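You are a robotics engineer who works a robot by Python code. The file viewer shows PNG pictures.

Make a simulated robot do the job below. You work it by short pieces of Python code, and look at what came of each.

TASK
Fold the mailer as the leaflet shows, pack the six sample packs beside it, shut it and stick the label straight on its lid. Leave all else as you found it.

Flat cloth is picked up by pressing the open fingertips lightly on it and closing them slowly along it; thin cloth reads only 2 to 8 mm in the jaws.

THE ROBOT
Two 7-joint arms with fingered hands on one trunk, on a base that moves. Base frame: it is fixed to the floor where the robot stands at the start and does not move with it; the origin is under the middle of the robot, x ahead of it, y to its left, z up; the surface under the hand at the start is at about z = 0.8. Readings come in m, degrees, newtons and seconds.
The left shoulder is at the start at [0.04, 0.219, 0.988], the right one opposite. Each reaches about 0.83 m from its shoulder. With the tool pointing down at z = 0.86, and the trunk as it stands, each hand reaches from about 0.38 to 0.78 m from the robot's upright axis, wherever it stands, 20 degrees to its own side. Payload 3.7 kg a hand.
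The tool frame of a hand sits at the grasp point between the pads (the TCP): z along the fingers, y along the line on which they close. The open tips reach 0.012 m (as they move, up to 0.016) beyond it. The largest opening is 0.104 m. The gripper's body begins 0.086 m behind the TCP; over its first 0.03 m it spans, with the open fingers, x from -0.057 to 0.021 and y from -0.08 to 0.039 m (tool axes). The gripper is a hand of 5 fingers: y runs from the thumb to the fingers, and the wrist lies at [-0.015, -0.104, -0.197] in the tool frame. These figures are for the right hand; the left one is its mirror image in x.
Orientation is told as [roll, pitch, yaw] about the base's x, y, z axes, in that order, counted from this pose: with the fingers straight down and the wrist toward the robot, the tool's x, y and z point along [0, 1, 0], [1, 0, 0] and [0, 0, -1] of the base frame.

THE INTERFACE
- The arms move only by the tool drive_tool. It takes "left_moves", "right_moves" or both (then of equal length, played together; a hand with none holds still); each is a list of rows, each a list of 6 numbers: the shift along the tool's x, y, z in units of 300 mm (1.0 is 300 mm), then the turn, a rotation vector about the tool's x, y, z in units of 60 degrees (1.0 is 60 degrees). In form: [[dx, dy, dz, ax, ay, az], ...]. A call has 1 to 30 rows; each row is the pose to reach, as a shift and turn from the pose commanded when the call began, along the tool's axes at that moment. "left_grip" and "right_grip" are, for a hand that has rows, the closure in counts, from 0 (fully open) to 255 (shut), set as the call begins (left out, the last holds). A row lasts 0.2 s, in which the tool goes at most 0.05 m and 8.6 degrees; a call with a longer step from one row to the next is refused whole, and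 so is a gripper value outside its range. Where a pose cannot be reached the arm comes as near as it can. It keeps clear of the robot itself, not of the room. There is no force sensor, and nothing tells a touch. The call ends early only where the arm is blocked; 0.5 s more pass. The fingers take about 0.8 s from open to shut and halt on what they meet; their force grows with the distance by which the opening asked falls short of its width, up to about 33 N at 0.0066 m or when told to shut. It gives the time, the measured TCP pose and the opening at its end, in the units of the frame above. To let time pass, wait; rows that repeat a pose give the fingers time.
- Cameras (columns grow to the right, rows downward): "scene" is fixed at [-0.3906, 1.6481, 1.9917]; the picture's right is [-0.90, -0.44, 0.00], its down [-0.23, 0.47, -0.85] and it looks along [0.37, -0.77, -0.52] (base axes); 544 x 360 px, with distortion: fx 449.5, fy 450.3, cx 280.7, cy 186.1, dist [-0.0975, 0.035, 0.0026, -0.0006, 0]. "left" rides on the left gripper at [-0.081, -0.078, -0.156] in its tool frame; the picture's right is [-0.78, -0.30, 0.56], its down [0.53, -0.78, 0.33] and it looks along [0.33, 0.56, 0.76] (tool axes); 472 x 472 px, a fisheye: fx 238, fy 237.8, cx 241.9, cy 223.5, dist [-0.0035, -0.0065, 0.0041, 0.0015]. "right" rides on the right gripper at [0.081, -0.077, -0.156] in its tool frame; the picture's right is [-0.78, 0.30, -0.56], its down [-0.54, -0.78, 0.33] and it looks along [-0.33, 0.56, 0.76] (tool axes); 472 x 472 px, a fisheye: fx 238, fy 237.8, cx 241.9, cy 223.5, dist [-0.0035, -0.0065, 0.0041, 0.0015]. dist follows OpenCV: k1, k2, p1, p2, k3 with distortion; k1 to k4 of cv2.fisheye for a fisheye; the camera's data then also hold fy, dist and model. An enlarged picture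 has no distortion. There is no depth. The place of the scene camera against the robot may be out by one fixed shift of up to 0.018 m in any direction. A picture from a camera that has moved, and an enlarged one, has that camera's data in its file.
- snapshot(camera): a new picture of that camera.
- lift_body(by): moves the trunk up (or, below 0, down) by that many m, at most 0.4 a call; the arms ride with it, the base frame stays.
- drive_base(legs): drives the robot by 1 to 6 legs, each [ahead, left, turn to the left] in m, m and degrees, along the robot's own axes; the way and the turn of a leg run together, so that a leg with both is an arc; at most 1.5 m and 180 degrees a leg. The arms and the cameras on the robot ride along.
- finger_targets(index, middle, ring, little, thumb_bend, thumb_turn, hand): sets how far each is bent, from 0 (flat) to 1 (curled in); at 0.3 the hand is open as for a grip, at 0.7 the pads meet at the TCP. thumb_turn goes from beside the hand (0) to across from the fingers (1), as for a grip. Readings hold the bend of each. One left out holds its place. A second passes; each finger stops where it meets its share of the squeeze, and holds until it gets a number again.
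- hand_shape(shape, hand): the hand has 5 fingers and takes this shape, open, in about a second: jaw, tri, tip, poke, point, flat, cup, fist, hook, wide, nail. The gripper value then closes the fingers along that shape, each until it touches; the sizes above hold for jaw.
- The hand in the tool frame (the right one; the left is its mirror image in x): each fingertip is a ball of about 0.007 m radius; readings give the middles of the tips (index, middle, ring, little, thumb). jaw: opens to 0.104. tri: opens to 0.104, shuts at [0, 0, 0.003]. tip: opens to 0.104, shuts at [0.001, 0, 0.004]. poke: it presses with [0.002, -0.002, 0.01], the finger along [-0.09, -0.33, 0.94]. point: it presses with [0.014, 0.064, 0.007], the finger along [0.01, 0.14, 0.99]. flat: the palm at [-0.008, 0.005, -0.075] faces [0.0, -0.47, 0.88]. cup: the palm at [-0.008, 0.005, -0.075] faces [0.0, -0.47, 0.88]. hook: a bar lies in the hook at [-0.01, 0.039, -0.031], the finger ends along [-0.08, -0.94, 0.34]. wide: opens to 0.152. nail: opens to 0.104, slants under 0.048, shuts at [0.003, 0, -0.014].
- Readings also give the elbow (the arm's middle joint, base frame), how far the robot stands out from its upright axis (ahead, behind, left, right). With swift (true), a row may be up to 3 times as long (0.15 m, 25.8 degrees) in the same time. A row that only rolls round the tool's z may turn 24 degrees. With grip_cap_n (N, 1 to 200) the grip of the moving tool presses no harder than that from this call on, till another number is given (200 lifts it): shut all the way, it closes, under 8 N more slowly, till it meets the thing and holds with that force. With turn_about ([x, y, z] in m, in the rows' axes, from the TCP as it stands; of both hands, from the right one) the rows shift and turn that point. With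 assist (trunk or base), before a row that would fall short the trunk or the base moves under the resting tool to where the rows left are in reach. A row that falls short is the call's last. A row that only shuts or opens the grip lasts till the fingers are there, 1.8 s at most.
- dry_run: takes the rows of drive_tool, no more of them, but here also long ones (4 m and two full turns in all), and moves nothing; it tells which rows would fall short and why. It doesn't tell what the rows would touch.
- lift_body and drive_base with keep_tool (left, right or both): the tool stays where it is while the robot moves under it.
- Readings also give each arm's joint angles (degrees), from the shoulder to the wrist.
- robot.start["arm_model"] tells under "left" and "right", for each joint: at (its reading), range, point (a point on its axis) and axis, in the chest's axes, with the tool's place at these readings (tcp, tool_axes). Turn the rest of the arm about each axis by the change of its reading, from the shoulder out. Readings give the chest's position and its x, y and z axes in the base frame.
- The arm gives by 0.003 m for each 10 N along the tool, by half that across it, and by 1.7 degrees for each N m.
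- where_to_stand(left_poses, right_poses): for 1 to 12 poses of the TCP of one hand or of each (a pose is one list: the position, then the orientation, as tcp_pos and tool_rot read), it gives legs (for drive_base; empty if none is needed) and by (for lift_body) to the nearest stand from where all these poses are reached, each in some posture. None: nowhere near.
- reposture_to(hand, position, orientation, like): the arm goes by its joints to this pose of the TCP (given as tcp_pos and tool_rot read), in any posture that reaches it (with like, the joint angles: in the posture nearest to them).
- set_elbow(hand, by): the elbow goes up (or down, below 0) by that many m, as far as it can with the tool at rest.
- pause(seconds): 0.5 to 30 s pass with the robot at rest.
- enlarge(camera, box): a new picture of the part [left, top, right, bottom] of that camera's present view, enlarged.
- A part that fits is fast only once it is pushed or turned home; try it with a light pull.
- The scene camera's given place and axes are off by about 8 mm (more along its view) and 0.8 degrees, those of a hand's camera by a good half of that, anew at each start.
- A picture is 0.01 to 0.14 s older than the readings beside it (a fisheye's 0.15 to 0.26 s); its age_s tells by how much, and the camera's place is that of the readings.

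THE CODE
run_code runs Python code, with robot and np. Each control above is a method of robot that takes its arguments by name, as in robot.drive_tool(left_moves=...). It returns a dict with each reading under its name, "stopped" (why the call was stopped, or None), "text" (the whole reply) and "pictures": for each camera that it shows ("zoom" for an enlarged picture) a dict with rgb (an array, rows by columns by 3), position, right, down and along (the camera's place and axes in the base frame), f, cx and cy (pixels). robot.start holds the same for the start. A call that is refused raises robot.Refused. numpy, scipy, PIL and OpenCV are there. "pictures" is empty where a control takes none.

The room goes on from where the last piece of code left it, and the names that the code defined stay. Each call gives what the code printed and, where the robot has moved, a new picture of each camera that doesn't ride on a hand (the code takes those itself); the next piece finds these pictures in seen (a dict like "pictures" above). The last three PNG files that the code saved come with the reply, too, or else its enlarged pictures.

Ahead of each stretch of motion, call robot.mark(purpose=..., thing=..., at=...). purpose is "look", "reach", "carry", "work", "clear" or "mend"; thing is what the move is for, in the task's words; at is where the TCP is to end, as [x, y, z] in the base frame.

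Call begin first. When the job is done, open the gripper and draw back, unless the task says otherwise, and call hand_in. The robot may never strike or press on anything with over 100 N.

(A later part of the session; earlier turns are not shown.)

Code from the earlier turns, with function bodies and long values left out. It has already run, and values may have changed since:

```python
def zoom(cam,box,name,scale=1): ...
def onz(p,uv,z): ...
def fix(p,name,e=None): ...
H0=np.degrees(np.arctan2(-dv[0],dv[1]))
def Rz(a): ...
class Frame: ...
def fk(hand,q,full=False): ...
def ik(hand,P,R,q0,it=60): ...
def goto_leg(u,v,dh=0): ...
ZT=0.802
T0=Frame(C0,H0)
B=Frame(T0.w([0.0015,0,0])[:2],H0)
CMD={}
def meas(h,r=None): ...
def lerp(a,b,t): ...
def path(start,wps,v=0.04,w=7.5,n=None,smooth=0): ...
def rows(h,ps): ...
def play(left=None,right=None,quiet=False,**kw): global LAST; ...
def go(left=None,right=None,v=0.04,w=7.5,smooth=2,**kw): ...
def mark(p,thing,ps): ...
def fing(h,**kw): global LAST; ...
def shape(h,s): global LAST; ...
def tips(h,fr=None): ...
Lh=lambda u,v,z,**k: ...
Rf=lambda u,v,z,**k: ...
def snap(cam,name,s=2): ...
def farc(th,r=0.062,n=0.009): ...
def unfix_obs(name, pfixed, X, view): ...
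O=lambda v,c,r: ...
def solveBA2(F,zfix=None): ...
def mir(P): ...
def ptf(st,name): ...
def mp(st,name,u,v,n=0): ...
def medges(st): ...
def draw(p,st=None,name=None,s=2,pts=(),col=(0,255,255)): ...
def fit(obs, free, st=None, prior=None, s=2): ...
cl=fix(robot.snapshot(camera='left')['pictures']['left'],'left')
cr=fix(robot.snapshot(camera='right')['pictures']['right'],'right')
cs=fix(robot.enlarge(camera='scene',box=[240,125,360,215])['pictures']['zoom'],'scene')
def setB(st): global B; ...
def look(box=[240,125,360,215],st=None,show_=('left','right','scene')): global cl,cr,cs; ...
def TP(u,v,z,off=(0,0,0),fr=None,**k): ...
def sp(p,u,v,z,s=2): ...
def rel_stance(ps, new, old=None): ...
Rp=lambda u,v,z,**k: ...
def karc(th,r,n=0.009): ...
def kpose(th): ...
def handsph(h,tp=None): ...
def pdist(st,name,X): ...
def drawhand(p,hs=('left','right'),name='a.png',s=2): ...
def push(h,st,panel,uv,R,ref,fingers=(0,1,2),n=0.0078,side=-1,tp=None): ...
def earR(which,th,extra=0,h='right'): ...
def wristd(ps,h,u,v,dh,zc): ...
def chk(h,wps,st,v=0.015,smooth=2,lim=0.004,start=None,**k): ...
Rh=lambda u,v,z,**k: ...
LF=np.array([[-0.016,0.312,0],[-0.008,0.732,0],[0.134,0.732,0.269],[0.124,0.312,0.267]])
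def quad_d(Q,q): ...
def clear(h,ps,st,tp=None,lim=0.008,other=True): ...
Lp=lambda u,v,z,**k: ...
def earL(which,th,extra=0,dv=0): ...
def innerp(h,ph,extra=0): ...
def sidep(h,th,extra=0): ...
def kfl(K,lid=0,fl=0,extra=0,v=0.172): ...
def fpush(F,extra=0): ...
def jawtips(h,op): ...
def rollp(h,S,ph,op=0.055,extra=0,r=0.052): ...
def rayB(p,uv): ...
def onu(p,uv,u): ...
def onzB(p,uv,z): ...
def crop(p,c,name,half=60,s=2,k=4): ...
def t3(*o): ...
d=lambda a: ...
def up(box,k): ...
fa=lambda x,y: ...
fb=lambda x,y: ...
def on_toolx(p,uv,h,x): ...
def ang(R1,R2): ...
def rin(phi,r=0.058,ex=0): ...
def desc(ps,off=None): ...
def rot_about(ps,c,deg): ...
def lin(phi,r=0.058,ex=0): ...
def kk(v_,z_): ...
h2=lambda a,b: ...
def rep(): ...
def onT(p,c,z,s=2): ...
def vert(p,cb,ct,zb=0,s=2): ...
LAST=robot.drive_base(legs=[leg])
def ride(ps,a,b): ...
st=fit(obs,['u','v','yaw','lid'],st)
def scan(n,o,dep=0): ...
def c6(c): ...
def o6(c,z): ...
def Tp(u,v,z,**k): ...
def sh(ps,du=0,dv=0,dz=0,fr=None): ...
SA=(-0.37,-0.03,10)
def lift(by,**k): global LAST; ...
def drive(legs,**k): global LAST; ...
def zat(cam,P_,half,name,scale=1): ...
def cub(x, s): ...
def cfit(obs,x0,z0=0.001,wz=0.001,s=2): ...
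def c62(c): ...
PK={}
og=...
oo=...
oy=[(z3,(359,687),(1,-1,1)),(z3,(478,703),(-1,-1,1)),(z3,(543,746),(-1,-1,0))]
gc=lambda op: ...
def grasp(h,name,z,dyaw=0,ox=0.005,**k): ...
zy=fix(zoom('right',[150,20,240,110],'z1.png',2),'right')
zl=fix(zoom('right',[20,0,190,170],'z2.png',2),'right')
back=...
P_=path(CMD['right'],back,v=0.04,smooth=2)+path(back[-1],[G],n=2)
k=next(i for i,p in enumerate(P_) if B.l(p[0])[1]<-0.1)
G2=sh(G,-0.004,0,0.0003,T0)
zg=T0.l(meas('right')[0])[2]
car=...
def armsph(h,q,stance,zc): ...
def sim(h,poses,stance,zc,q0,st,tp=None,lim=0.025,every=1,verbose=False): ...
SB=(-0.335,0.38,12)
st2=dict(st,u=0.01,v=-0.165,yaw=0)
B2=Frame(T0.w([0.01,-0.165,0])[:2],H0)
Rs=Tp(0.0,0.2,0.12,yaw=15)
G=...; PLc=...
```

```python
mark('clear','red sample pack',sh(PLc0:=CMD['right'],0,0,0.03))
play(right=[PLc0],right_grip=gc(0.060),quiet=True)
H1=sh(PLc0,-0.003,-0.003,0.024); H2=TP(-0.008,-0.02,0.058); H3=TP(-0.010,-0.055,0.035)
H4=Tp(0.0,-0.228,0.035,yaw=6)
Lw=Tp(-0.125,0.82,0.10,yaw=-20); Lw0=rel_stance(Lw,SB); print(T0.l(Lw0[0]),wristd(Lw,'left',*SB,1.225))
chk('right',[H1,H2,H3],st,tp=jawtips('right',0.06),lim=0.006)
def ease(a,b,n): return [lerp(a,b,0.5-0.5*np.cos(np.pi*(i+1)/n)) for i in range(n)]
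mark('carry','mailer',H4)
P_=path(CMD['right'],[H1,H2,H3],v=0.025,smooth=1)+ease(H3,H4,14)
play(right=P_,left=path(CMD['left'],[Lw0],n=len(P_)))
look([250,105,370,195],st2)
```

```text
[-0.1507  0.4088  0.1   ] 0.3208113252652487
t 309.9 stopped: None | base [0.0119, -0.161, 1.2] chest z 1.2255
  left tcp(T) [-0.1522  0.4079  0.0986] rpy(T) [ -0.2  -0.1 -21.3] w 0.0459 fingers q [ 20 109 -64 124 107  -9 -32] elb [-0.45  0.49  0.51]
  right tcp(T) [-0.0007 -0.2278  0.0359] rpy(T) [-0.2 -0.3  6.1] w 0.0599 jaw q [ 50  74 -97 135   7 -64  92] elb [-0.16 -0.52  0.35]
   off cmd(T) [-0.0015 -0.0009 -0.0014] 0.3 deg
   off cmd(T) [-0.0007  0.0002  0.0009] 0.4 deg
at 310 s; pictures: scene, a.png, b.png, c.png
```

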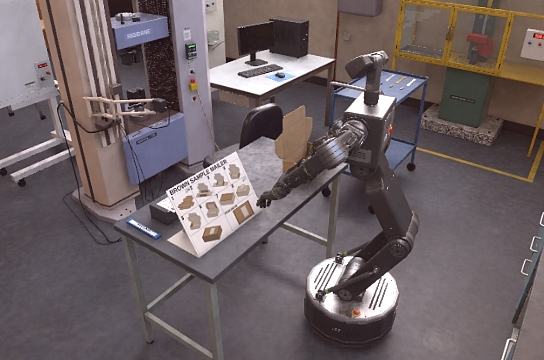

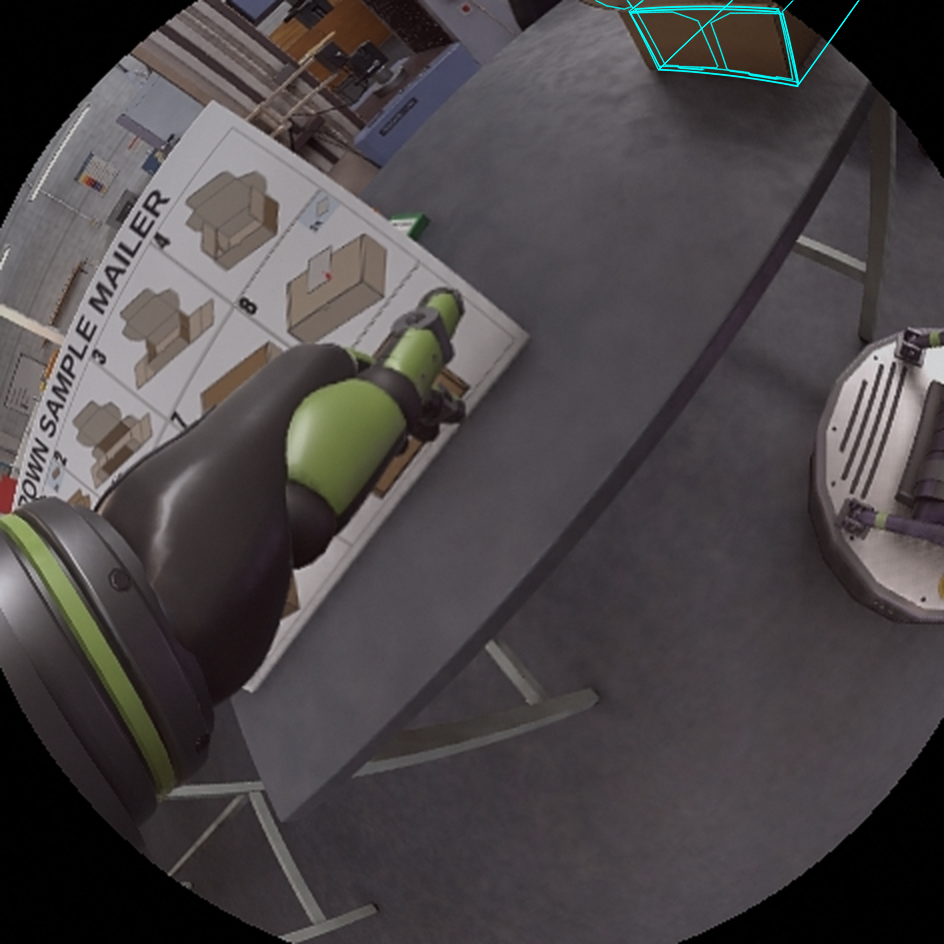

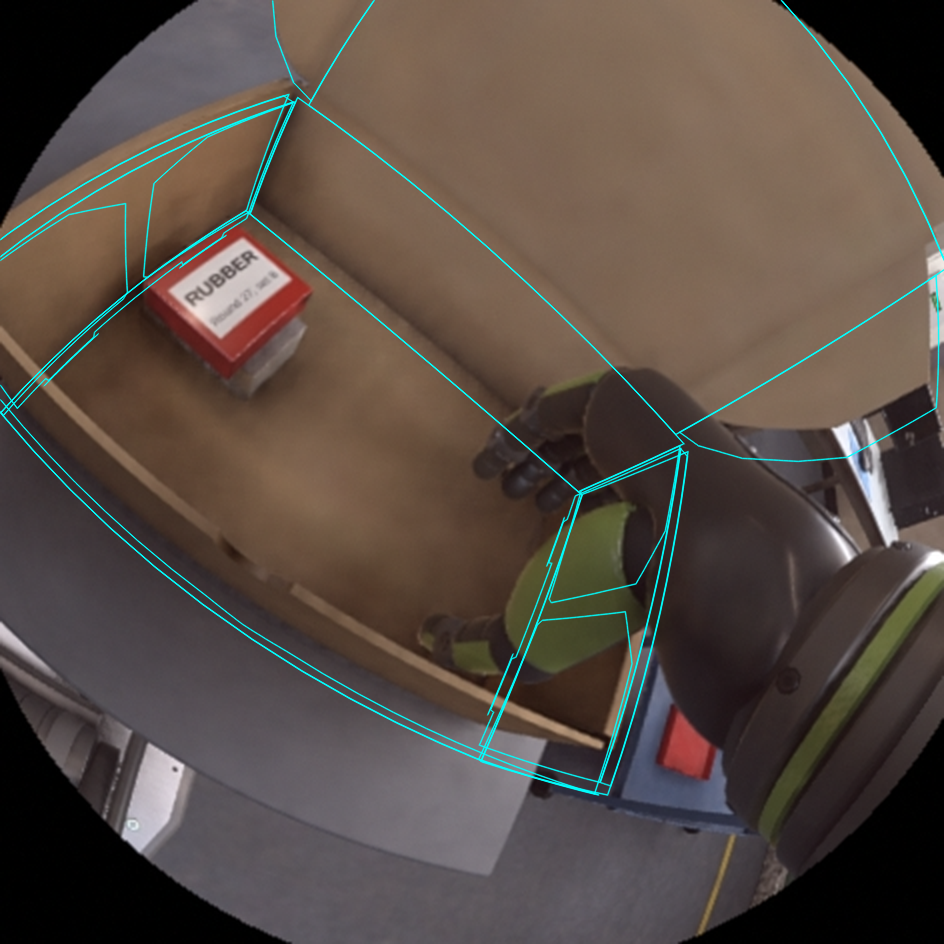

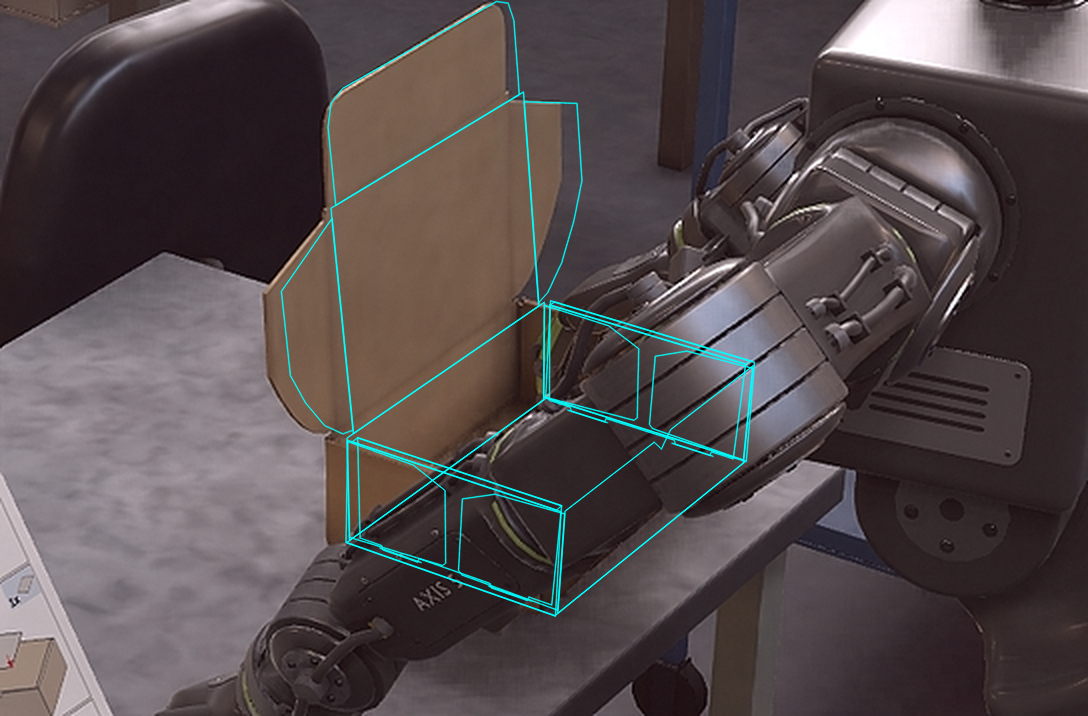

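```python
obs=[(cr,(604,745),'F',-0.159,-0.1255),(cr,(218,536),'F',-0.159,0.011),(cr,(294,590),'F',-0.159,-0.011),(cr,(290,76),'SL',0.0825,0.207),
(cs,(327,440),'SL',0.0825,0.207),(cs,(327,210),'lid',0.319,0.118),(cs,(264,294),'flL',0.288,0.186),(cs,(561,103),'flR',0.288,-0.186),(cl,(795,81),'base',-0.083,0.130)]
st=fit(obs,['u','v','yaw','lid'],st2); setB(st)
U1=sh(CMD['right'],0,0.012,0.03); U2=Tp(0.005,-0.205,0.115,yaw=42)
chk('right',[U1,U2],st,tp=jawtips('right',0.06),lim=0.008)
x,y,h=LAST['robot x, y, heading']; e=T0.w([SB[0],SB[1],0])
for t in np.linspace(0,1,9):
    b=(x+(e[0]-x)*t,y+(e[1]-y)*t,h+(H0+SB[2]-h)*t)
    print(t,clear('left',ride(CMD['left'],(x,y,h),b),st,other=False,lim=0.02),clear('right',ride(U2,(x,y,h),b),st,tp=jawtips('right',0.07),other=False,lim=0.02))
print(goto_leg(*SB),wristd(U2,'right',*SA,1.225))
```

```text
{'u': '0.0224+-0.0005', 'v': '-0.1586+-0.0005', 'yaw': '1.6+-0.2', 'lid': '-1.6+-0.3'}
res mm [2.1 2.1 1.9 3.  1.5 3.  5.8 2.4 9.9]
0.0 [] []
0.125 [] []
0.25 [] []
0.375 [] ['lid~f3 18']
0.5 [] ['flL~f3 9']
0.625 [] ['flL~f3 14']
0.75 [] []
0.875 [] []
1.0 [] []
[0.11555676027381856, 0.39057861984257525, 1.4878856462982573] 0.26080746354285195
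at 310 s; pictures: none, as the robot has not moved
```

```python
U2=Tp(-0.008,-0.205,0.115,yaw=42)
mark('clear','mailer',U2)
go(right=[U1,U2],v=0.03,smooth=1,quiet=True)
mark('reach','orange sample pack',Tp(0.01,0.2,0.115))
drive([goto_leg(*SB)])
look([200,105,380,240],st)
```

```text
t 314.7 stopped: None | base [0.1127, 0.2392, 2.7] chest z 1.2247
  left tcp(T) [-0.1268  0.826   0.0992] rpy(T) [ -0.1  -0.3 -19.9] w 0.0459 fingers q [ 20 109 -64 124 107  -9 -32] elb [-0.42  0.9   0.5 ]
  right tcp(T) [0.0329 0.2154 0.1152] rpy(T) [-0.  -0.1 43.7] w 0.0599 jaw q [ 63  86 -92 139  43 -42  38] elb [-0.15 -0.12  0.4 ]
stance [-0.337  0.386] 12.0
at 315 s; pictures: scene, a.png, b.png, c.png
```

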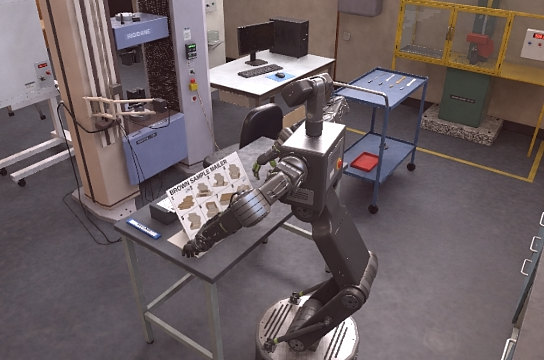

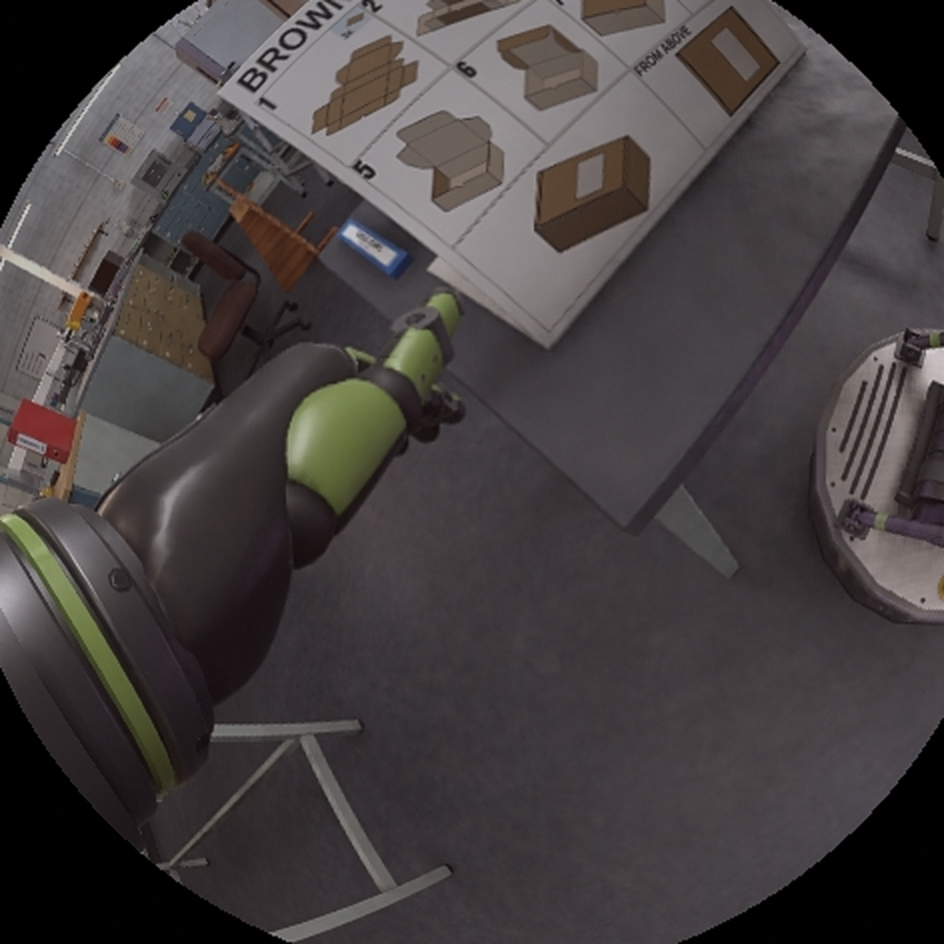

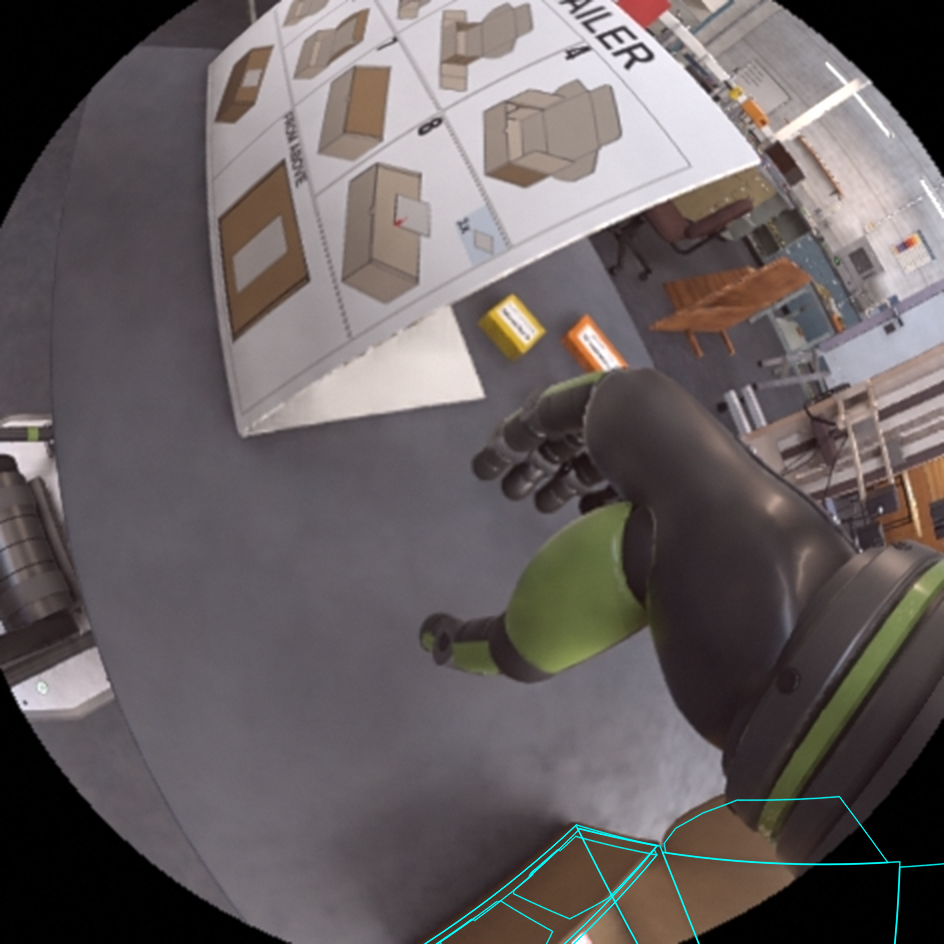

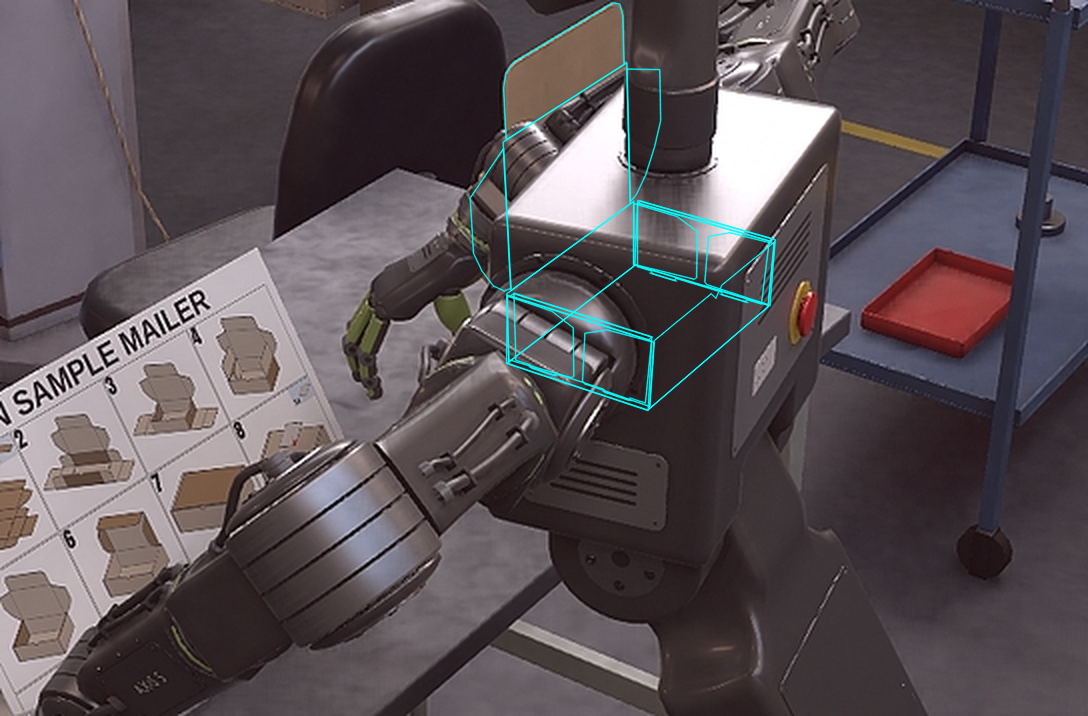

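```python
zA=fix(zoom('right',[95,65,255,225],'z1.png',2),'right')
zB=fix(zoom('left',[160,95,220,155],'z2.png',2),'left')
zC=fix(zoom('right',[230,130,320,220],'z4.png',2),'right')
SBm=(-0.337,0.386,12.0)
G=grasp('right','orange',0.0105); Ab=sh(G,-0.006,-0.004,0.05,T0)
wps=[Tp(0.13,0.185,0.10,yaw=42),Tp(0.25,0.235,0.075,yaw=36),Ab]
sim('right',path(CMD['right'],wps,v=0.03,smooth=2),SBm,1.225,LAST['right_joint angles'],st,tp=jawtips('right',0.075))
mark('reach','orange sample pack',G)
go(right=wps,v=0.035,right_grip=gc(0.074))
look(st=None,show_=('right',))
```

```text
2.08 times; it has an f, cx and cy of its own (472, 472, 3)
5.94 times; it has an f, cx and cy of its own (472, 472, 3)
4.75 times; it has an f, cx and cy of its own (472, 472, 3)
8 [0.272 0.261 0.071] [ 50  47 -58  86  57 -52  13] err 0.000 0.0 elb [-0.03  0.    0.29] ['LEAF~cam 22']
t 317.5 stopped: None | base [0.1127, 0.2392, 2.7] chest z 1.2248
  right tcp(T) [0.3334 0.3197 0.0601] rpy(T) [ 0.1 -0.1 27.6] w 0.074 jaw q [ 70  35 -87  67  62 -42  26] elb [0.03 0.07 0.33]
   off cmd(T) [ 0.0005 -0.0034 -0.0004] 0.2 deg
at 318 s; pictures: scene, z2.png, z4.png, b.png
```

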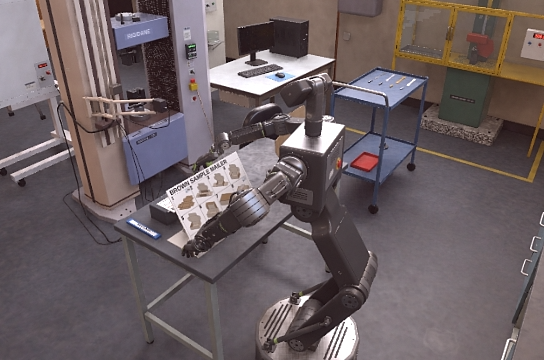

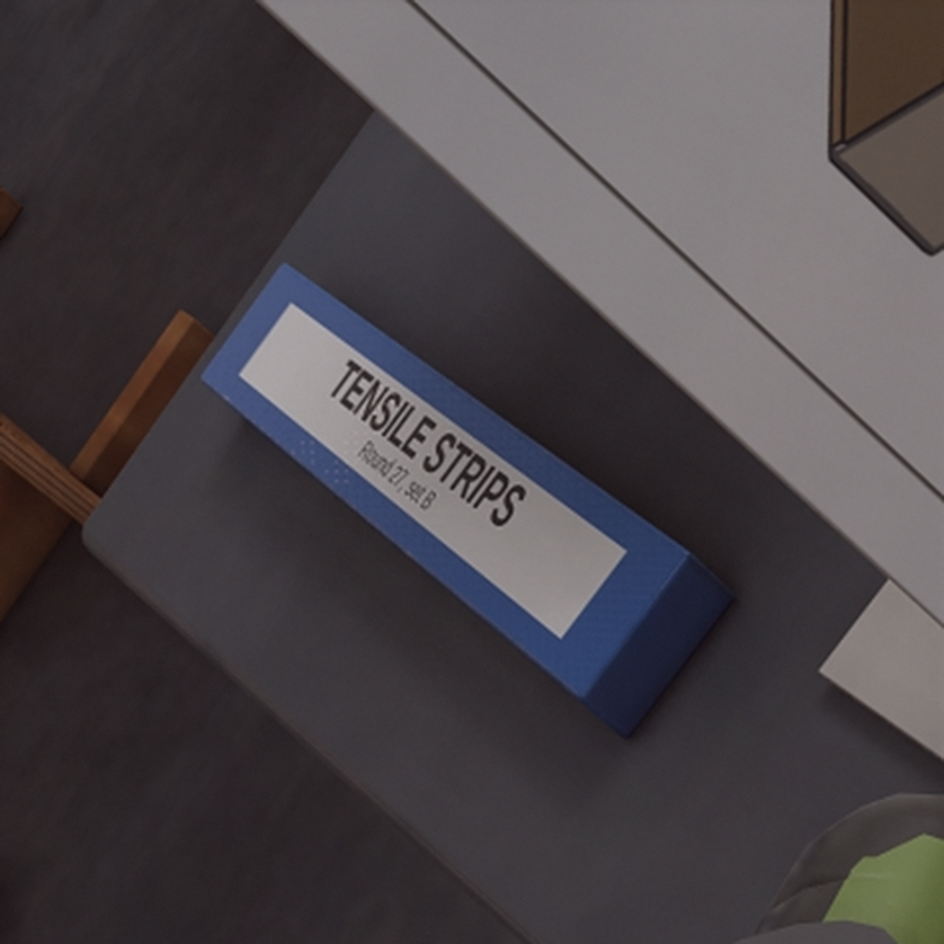

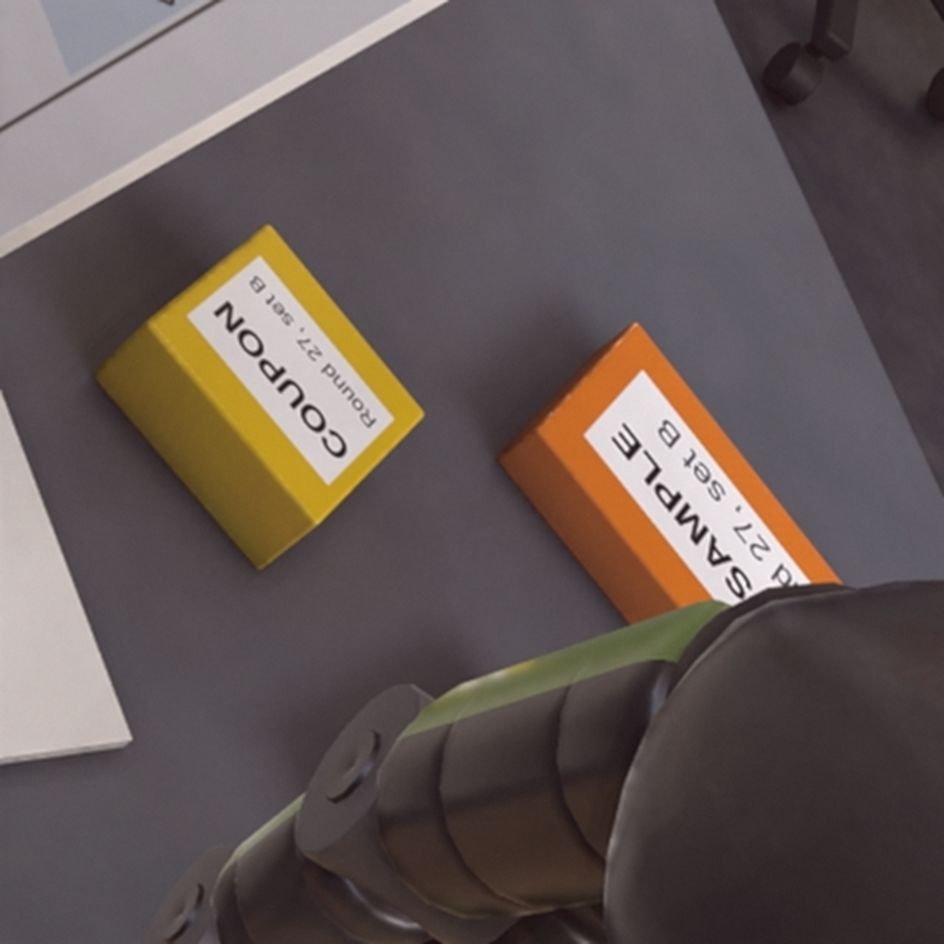

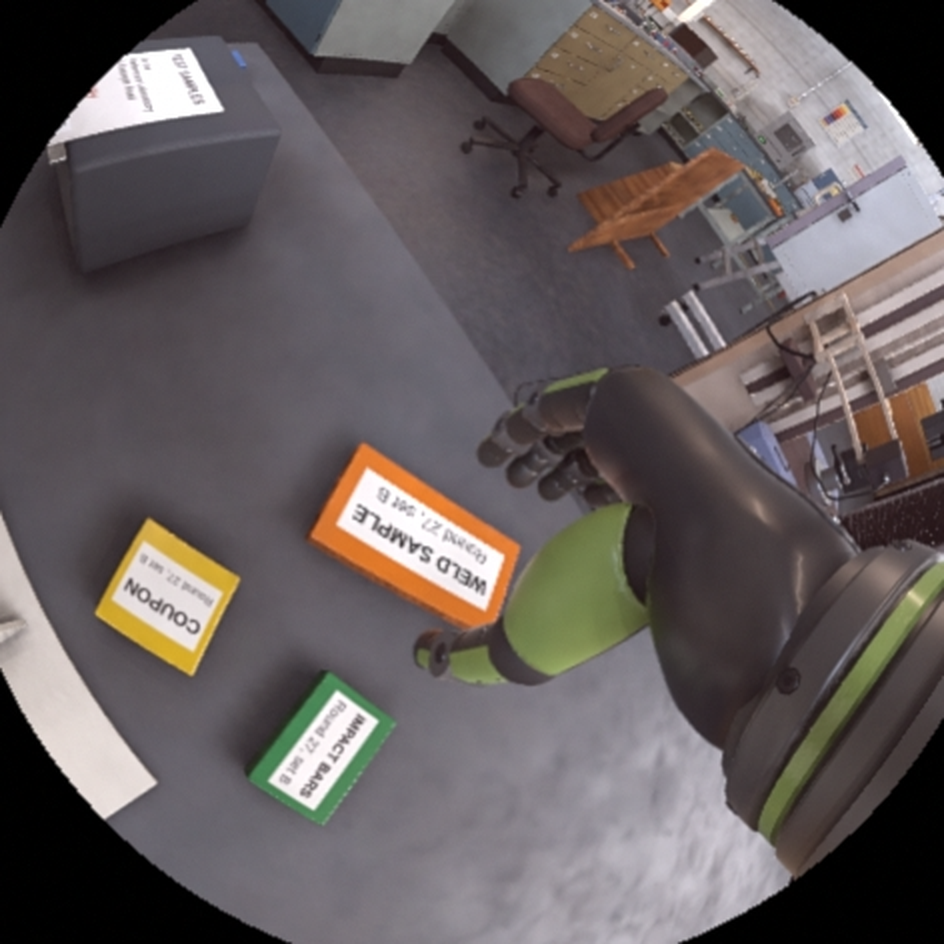

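```python
crA=cr
PK['orange']=cfit([(cr,(363,443),(1,1,1)),(cr,(311,536),(-1,1,1)),(cr,(520,544),(1,-1,1)),(zC,(635,322),(1,1,1)),(zC,(531,429),(-1,1,1)),(zC,(499,459),(-1,1,0))],PK['orange'][:6]*[1,1,1,1,1,1])
PK['yellow']=cfit([(cr,(149,518),(1,1,1)),(cr,(95,611),(-1,1,1)),(cr,(190,675),(-1,-1,1)),(cr,(240,579),(1,-1,1)),(zC,(269,224),(1,1,1)),(zC,(147,321),(-1,1,1)),(zC,(96,376),(-1,1,0)),(zC,(315,523),(-1,-1,1)),(zC,(260,570),(-1,-1,0)),(zC,(425,413),(1,-1,1))],PK['yellow'][:6])
h_=0.0135
print([onT(cr,c,h_).round(4) for c in [(328,672),(396,724),(322,826),(247,775)]])
print([onT(cr,c,0.013).round(4) for c in [(363,443),(311,536),(520,544)]])
zD=fix(zoom('right',[15,10,150,145],'z1.png',2),'right')
draw(zA,None,'z2.png');
```

```text
[ 0.3429  0.3281 26.4796  0.0541  0.1038  0.0119  0.0017] res [1.6 1.5 0.3 1.  1.6 1. ]
[ 0.2272  0.3739 26.2308  0.0445  0.0448  0.0173  0.0017] res [1.5 1.4 1.  1.3 1.4 1.  0.5 0.8 0.6 1.3]
[array([0.2656, 0.3094, 0.0135]), array([0.2742, 0.2706, 0.0135]), array([0.2155, 0.2575, 0.0135]), array([0.2079, 0.2965, 0.0135])]
[array([0.3444, 0.3851, 0.013 ]), array([0.296 , 0.3611, 0.013 ]), array([0.3911, 0.2936, 0.013 ])]
1.11 times; it has an f, cx and cy of its own (472, 472, 3)
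at 318 s; pictures: z1.png, z2.png
```

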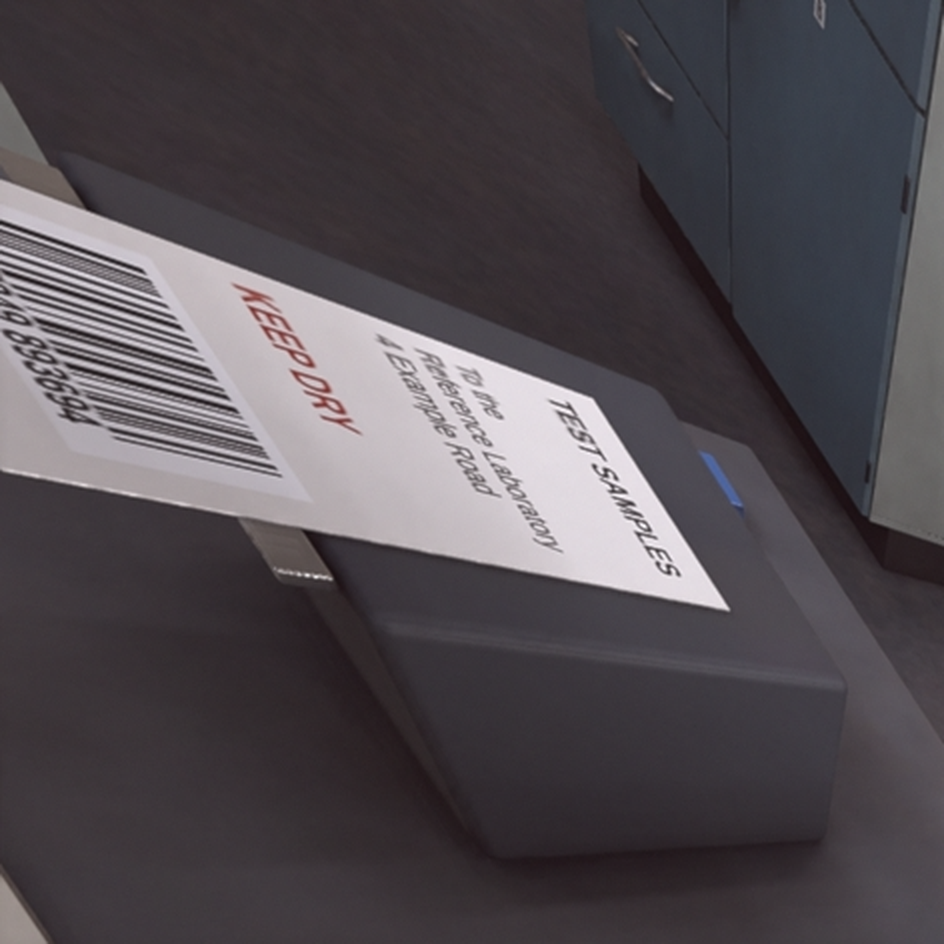

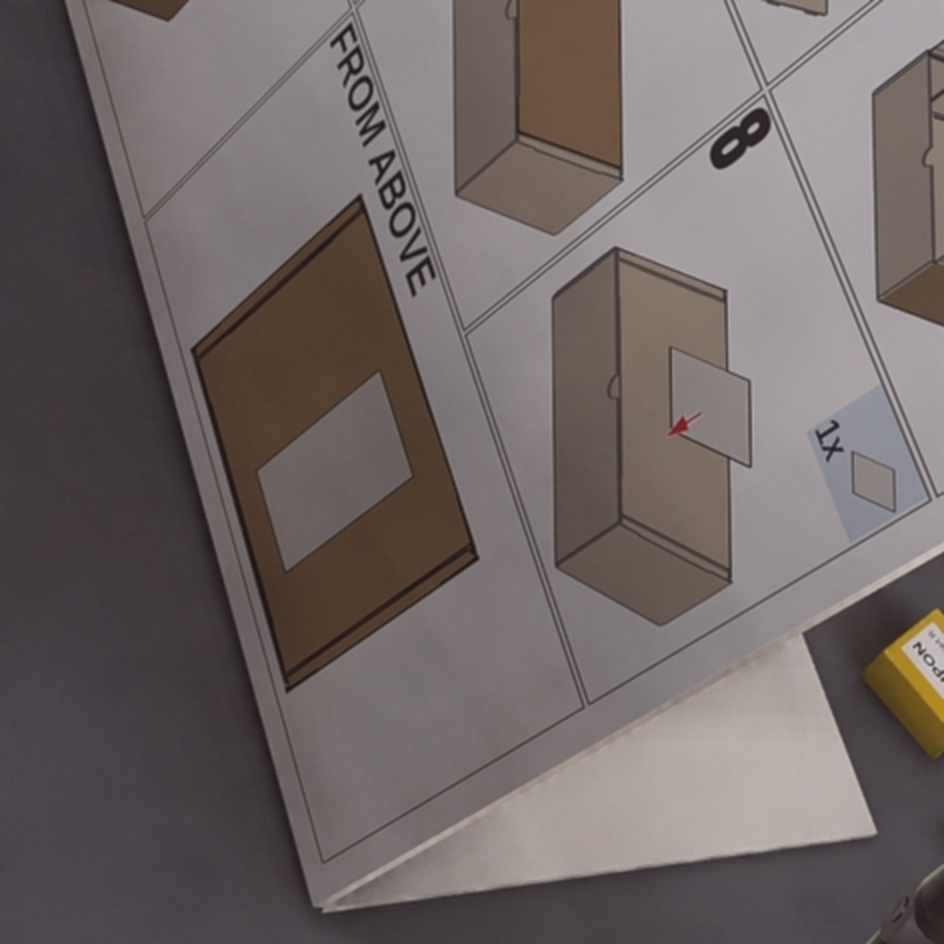

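```python
PK['green'][:3]=[0.2408,0.2835,12.6]; PK['orange'][:3]=[0.3435,0.328,26.5]
G=grasp('right','orange',0.0108)
mark('reach','orange sample pack',G)
play(right=path(CMD['right'],[sh(G,0,0,0.022),G],v=0.02))
print(tips('right',T0).round(4))
play(right=[G],right_grip=255,grip_cap_n=20)
print(tips('right',T0).round(4))
```

```text
t 319.1 stopped: None | base [0.1127, 0.2392, 2.7] chest z 1.2248
  right tcp(T) [0.3425 0.3298 0.0127] rpy(T) [-0.1  0.2 26.2] w 0.074 jaw q [ 66  28 -86  57  61 -37  24] elb [0.03 0.1  0.31]
   off cmd(T) [ 0.0012 -0.0027  0.0019] 0.4 deg
[[0.3795 0.3534 0.008 ]
 [0.387  0.3393 0.0085]
 [0.3955 0.3251 0.0129]
 [0.4008 0.3113 0.027 ]
 [0.3016 0.31   0.0096]]
t 320.8 stopped: None | base [0.1127, 0.2392, 2.7] chest z 1.2248
  right tcp(T) [0.3422 0.3301 0.0125] rpy(T) [-0.1  0.1 26.3] w 0.047 jaw q [ 66  28 -86  56  61 -37  24] elb [0.03 0.1  0.31]
   off cmd(T) [ 0.0009 -0.0024  0.0017] 0.2 deg
[[0.3672 0.3494 0.0085]
 [0.3751 0.3332 0.0088]
 [0.3821 0.3186 0.0128]
 [0.3852 0.3049 0.0243]
 [0.3114 0.3169 0.0095]]
at 321 s; pictures: scene
```

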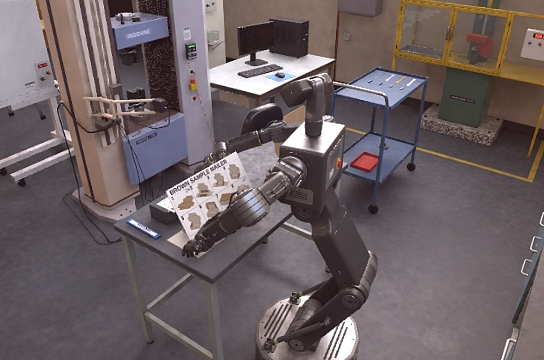

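```python
def held(h,name):
    P,R=meas(h); o=R.T@(T0.w([PK[name][0],PK[name][1],0])-P); o[1]=0; return o
of=held('right','orange'); print(of)
def place(of,u,v,zb,yaw=0): return TP(u,v,zb,off=of,yaw=yaw)
PLc=place(of,0.0,-0.034,0.0023-0.001)
wps=[sh(G,-0.004,-0.004,0.045,T0),Tp(0.25,0.225,0.075,yaw=36),Tp(0.09,0.14,0.095,yaw=42),Tp(-0.01,0.04,0.13,yaw=30),sh(PLc,-0.005,0.02,0.115),sh(PLc,0,0,0.085)]
sim('right',path(CMD['right'],wps+[PLc],v=0.03,smooth=2),SBm,1.225,LAST['right_joint angles'],st,tp=jawtips('right',0.066))
mark('carry','orange sample pack',PLc)
play(right=path(CMD['right'],[sh(G,0,0,0.01)],n=1)+path(sh(G,0,0,0.01),wps,v=0.035,smooth=2))
look(st=st,show_=('right',))
```

```text
[-0.0024  0.      0.0125]
27 [ 0.023 -0.19   0.014] [  7 102 -79  85  63  20  41] err 0.000 0.0 elb [-0.19 -0.13  0.47] ['base~f1 1', 'table~f1 3']
t 326.3 stopped: None | base [0.1127, 0.2392, 2.7] chest z 1.226
  right tcp(T) [ 0.0214 -0.1882  0.095 ] rpy(T) [0.  0.  1.6] w 0.0454 jaw q [  75  118 -109   96  117  -22  -32] elb [-0.32 -0.13  0.45]
   off cmd(T) [-0.0019  0.002  -0.0038] 0.0 deg
at 326 s; pictures: scene, b.png
```

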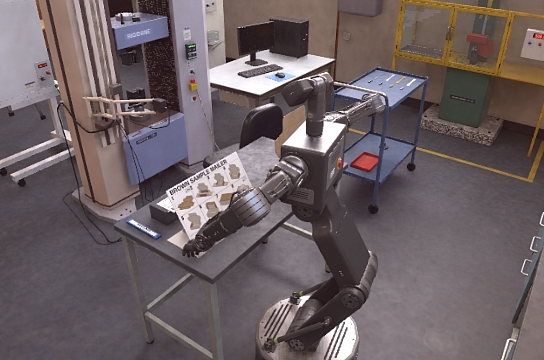

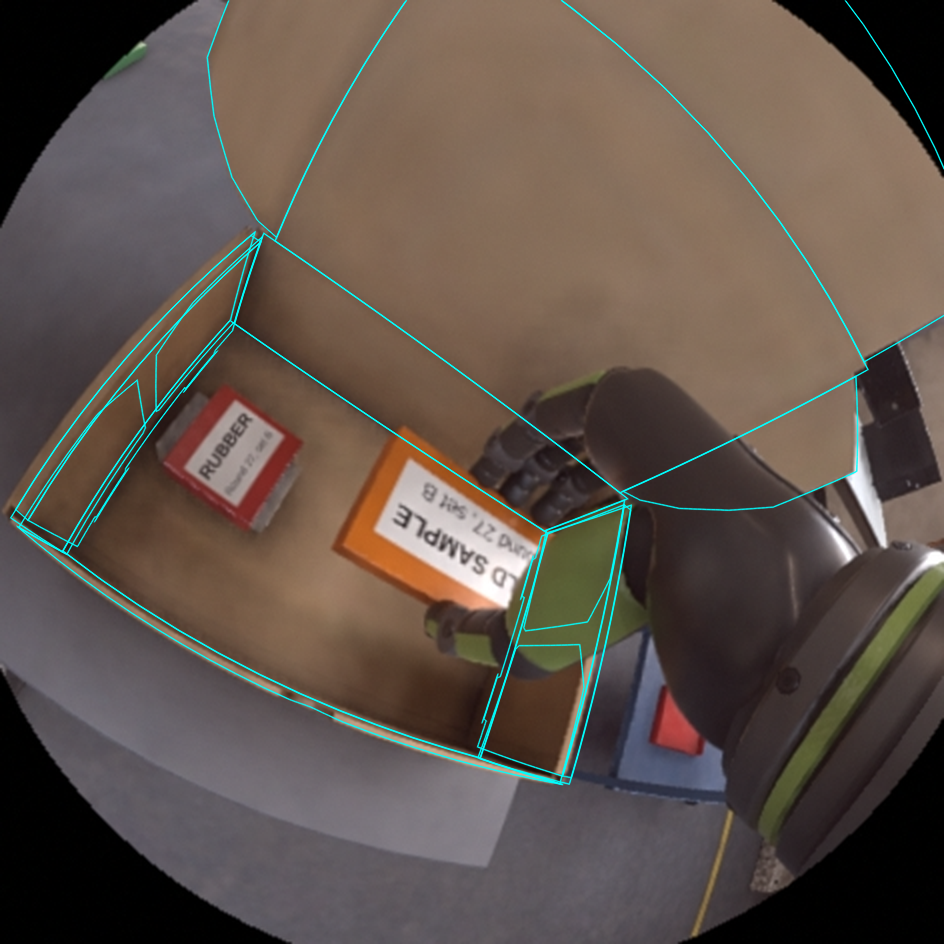

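```python
def onBz(p,c,z,s=2): return B.l(onz(p,((c[0]+.5)/s-.5,(c[1]+.5)/s-.5),ZT+z)).round(4)
print('red top',[onBz(cr,c,0.0385) for c in [(227,386),(303,442),(247,531),(163,463)]])
print('white ends',[onBz(cr,c,0.0245) for c in [(194,393),(157,437),(256,531),(297,473)]])
zt_=T0.l(meas('right')[0])[2]
print('orange',[onBz(cr,c,zt_-0.0005) for c in [(404,427),(333,547)]])
```

```text
red top [array([0.0271, 0.0957, 0.0385]), array([0.0251, 0.0485, 0.0385]), array([-0.027 ,  0.0501,  0.0385]), array([-0.0224,  0.0991,  0.0385])]
white ends [array([0.0199, 0.1104, 0.0245]), array([-0.0101,  0.1122,  0.0245]), array([-0.0215,  0.0462,  0.0245]), array([0.0153, 0.0427, 0.0245])]
orange [array([0.0286, 0.0187, 0.0945]), array([-0.0287,  0.0223,  0.0945])]
at 326 s; pictures: none, as the robot has not moved
```

```python
PLc=place(of,0.002,-0.036,0.0023+0.001)
mark('carry','orange sample pack',PLc)
play(right=path(CMD['right'],[sh(PLc,0,0,0.012)],v=0.025)+path(sh(PLc,0,0,0.012),[PLc],n=2))
zz=T0.l(meas('right')[0])[2]; print('pack bottom',zz-of[2])
if zz-of[2]>0.0045:
    PLc=sh(PLc,0,0,-(zz-of[2]-0.0025)); play(right=[PLc])
mark('clear','orange sample pack',sh(PLc,0,0,0.1))
play(right=[PLc],right_grip=gc(0.066),quiet=True)
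G=grasp('right','green',0.0112,dyaw=90); Ab=sh(G,0,0,0.045,T0)
wps=[sh(PLc,0,0,0.06),sh(PLc,-0.005,0.02,0.11),Tp(-0.01,0.04,0.125,yaw=30),Tp(0.09,0.14,0.095,yaw=50),Tp(0.21,0.235,0.075,yaw=85),Ab,sh(G,0,0,0.012)]
sim('right',path(CMD['right'],wps,v=0.03,smooth=2),SBm,1.225,LAST['right_joint angles'],st,tp=jawtips('right',0.066))
mark('reach','green sample pack',G)
play(right=path(CMD['right'],wps,v=0.04,smooth=2)+path(wps[-1],[G],n=2))
print(tips('right',T0).round(4))
look(st=None,show_=('right',))
```

```text
t 327.7 stopped: None | base [0.1127, 0.2392, 2.7] chest z 1.2262
  right tcp(T) [ 0.0236 -0.1931  0.0172] rpy(T) [-0.4 -0.2  1.5] w 0.0455 jaw q [  94  112 -134   86  126  -16  -46] elb [-0.3  -0.14  0.4 ]
   off cmd(T) [-0.0017 -0.001   0.0014] 0.5 deg
pack bottom 0.004696290766754013
t 328.1 stopped: None | base [0.1127, 0.2392, 2.7] chest z 1.2265
  right tcp(T) [ 0.0237 -0.1932  0.0169] rpy(T) [-0.4 -0.3  1.6] w 0.0455 jaw q [  94  112 -134   86  126  -16  -46] elb [-0.3  -0.14  0.4 ]
   off cmd(T) [-0.0016 -0.001   0.0033] 0.5 deg
t 334.7 stopped: None | base [0.1127, 0.2392, 2.7] chest z 1.2259
  right tcp(T) [0.2363 0.2818 0.0108] rpy(T) [  0.1   0.1 102.3] w 0.0676 jaw q [ 62  35 -78  52 114 -67 -88] elb [0.02 0.07 0.3 ]
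   off cmd(T) [ 0.0004 -0.0006 -0.0004] 0.3 deg
[[0.2219 0.3195 0.0068]
 [0.2373 0.3244 0.0062]
 [0.254  0.3278 0.0106]
 [0.2685 0.3324 0.0226]
 [0.2443 0.2422 0.0077]]
at 335 s; pictures: scene, b.png
```

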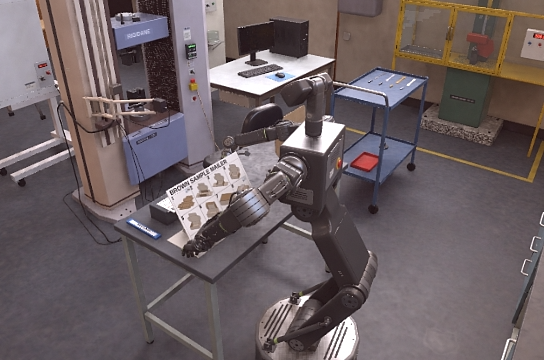

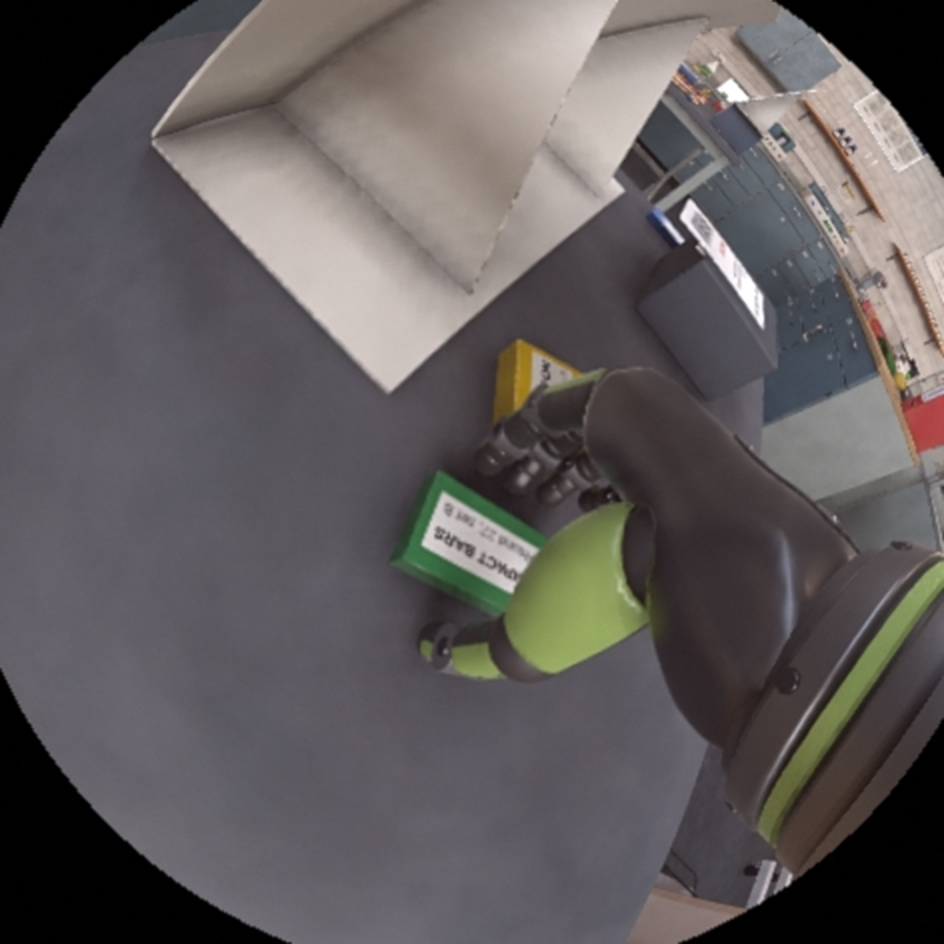

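```python
zE=fix(zoom('right',[315,90,395,170],'z1.png',2),'right'); crB=cr
G2=sh(G,0,0,0.0012)
play(right=[G2],right_grip=255,grip_cap_n=20)
print(tips('right',T0).round(4)); assert 0.028<LAST['right_width']<0.045
of=held('right','green'); print(of)
PLc=place(of,0.002,-0.004,0.0045+0.012)
wps=[sh(G,0,-0.003,0.045,T0),Tp(0.21,0.235,0.075,yaw=85),Tp(0.09,0.14,0.095,yaw=50),Tp(-0.01,0.04,0.13,yaw=30),sh(PLc,-0.005,0.02,0.10),sh(PLc,0,0,0.045)]
mark('carry','green sample pack',PLc)
play(right=path(CMD['right'],[sh(G,0,0,0.012)],n=1)+path(sh(G,0,0,0.012),wps,v=0.035,smooth=2))
look(st=st,show_=('right',))
```

```text
3.63 times; it has an f, cx and cy of its own (472, 472, 3)
t 335.3 stopped: None | base [0.1127, 0.2392, 2.7] chest z 1.2259
  right tcp(T) [0.2368 0.2805 0.0126] rpy(T) [  0.1   0.1 102.3] w 0.055 jaw q [ 62  35 -78  52 114 -67 -88] elb [0.02 0.07 0.3 ]
   off cmd(T) [ 0.0009 -0.002   0.0002] 0.3 deg
[[0.2239 0.3112 0.0085]
 [0.2398 0.3142 0.0077]
 [0.2564 0.3183 0.0125]
 [0.2697 0.3239 0.022 ]
 [0.244  0.2457 0.0094]]
Traceback (most recent call last):
  File "code209", line 5, in <module>
    print(tips('right',T0).round(4)); assert 0.028<LAST['right_width']<0.045
                                             ^^^^^^^^^^^^^^^^^^^^^^^^^^^^^^^
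AssertionError
at 335 s; pictures: scene, z1.png
```

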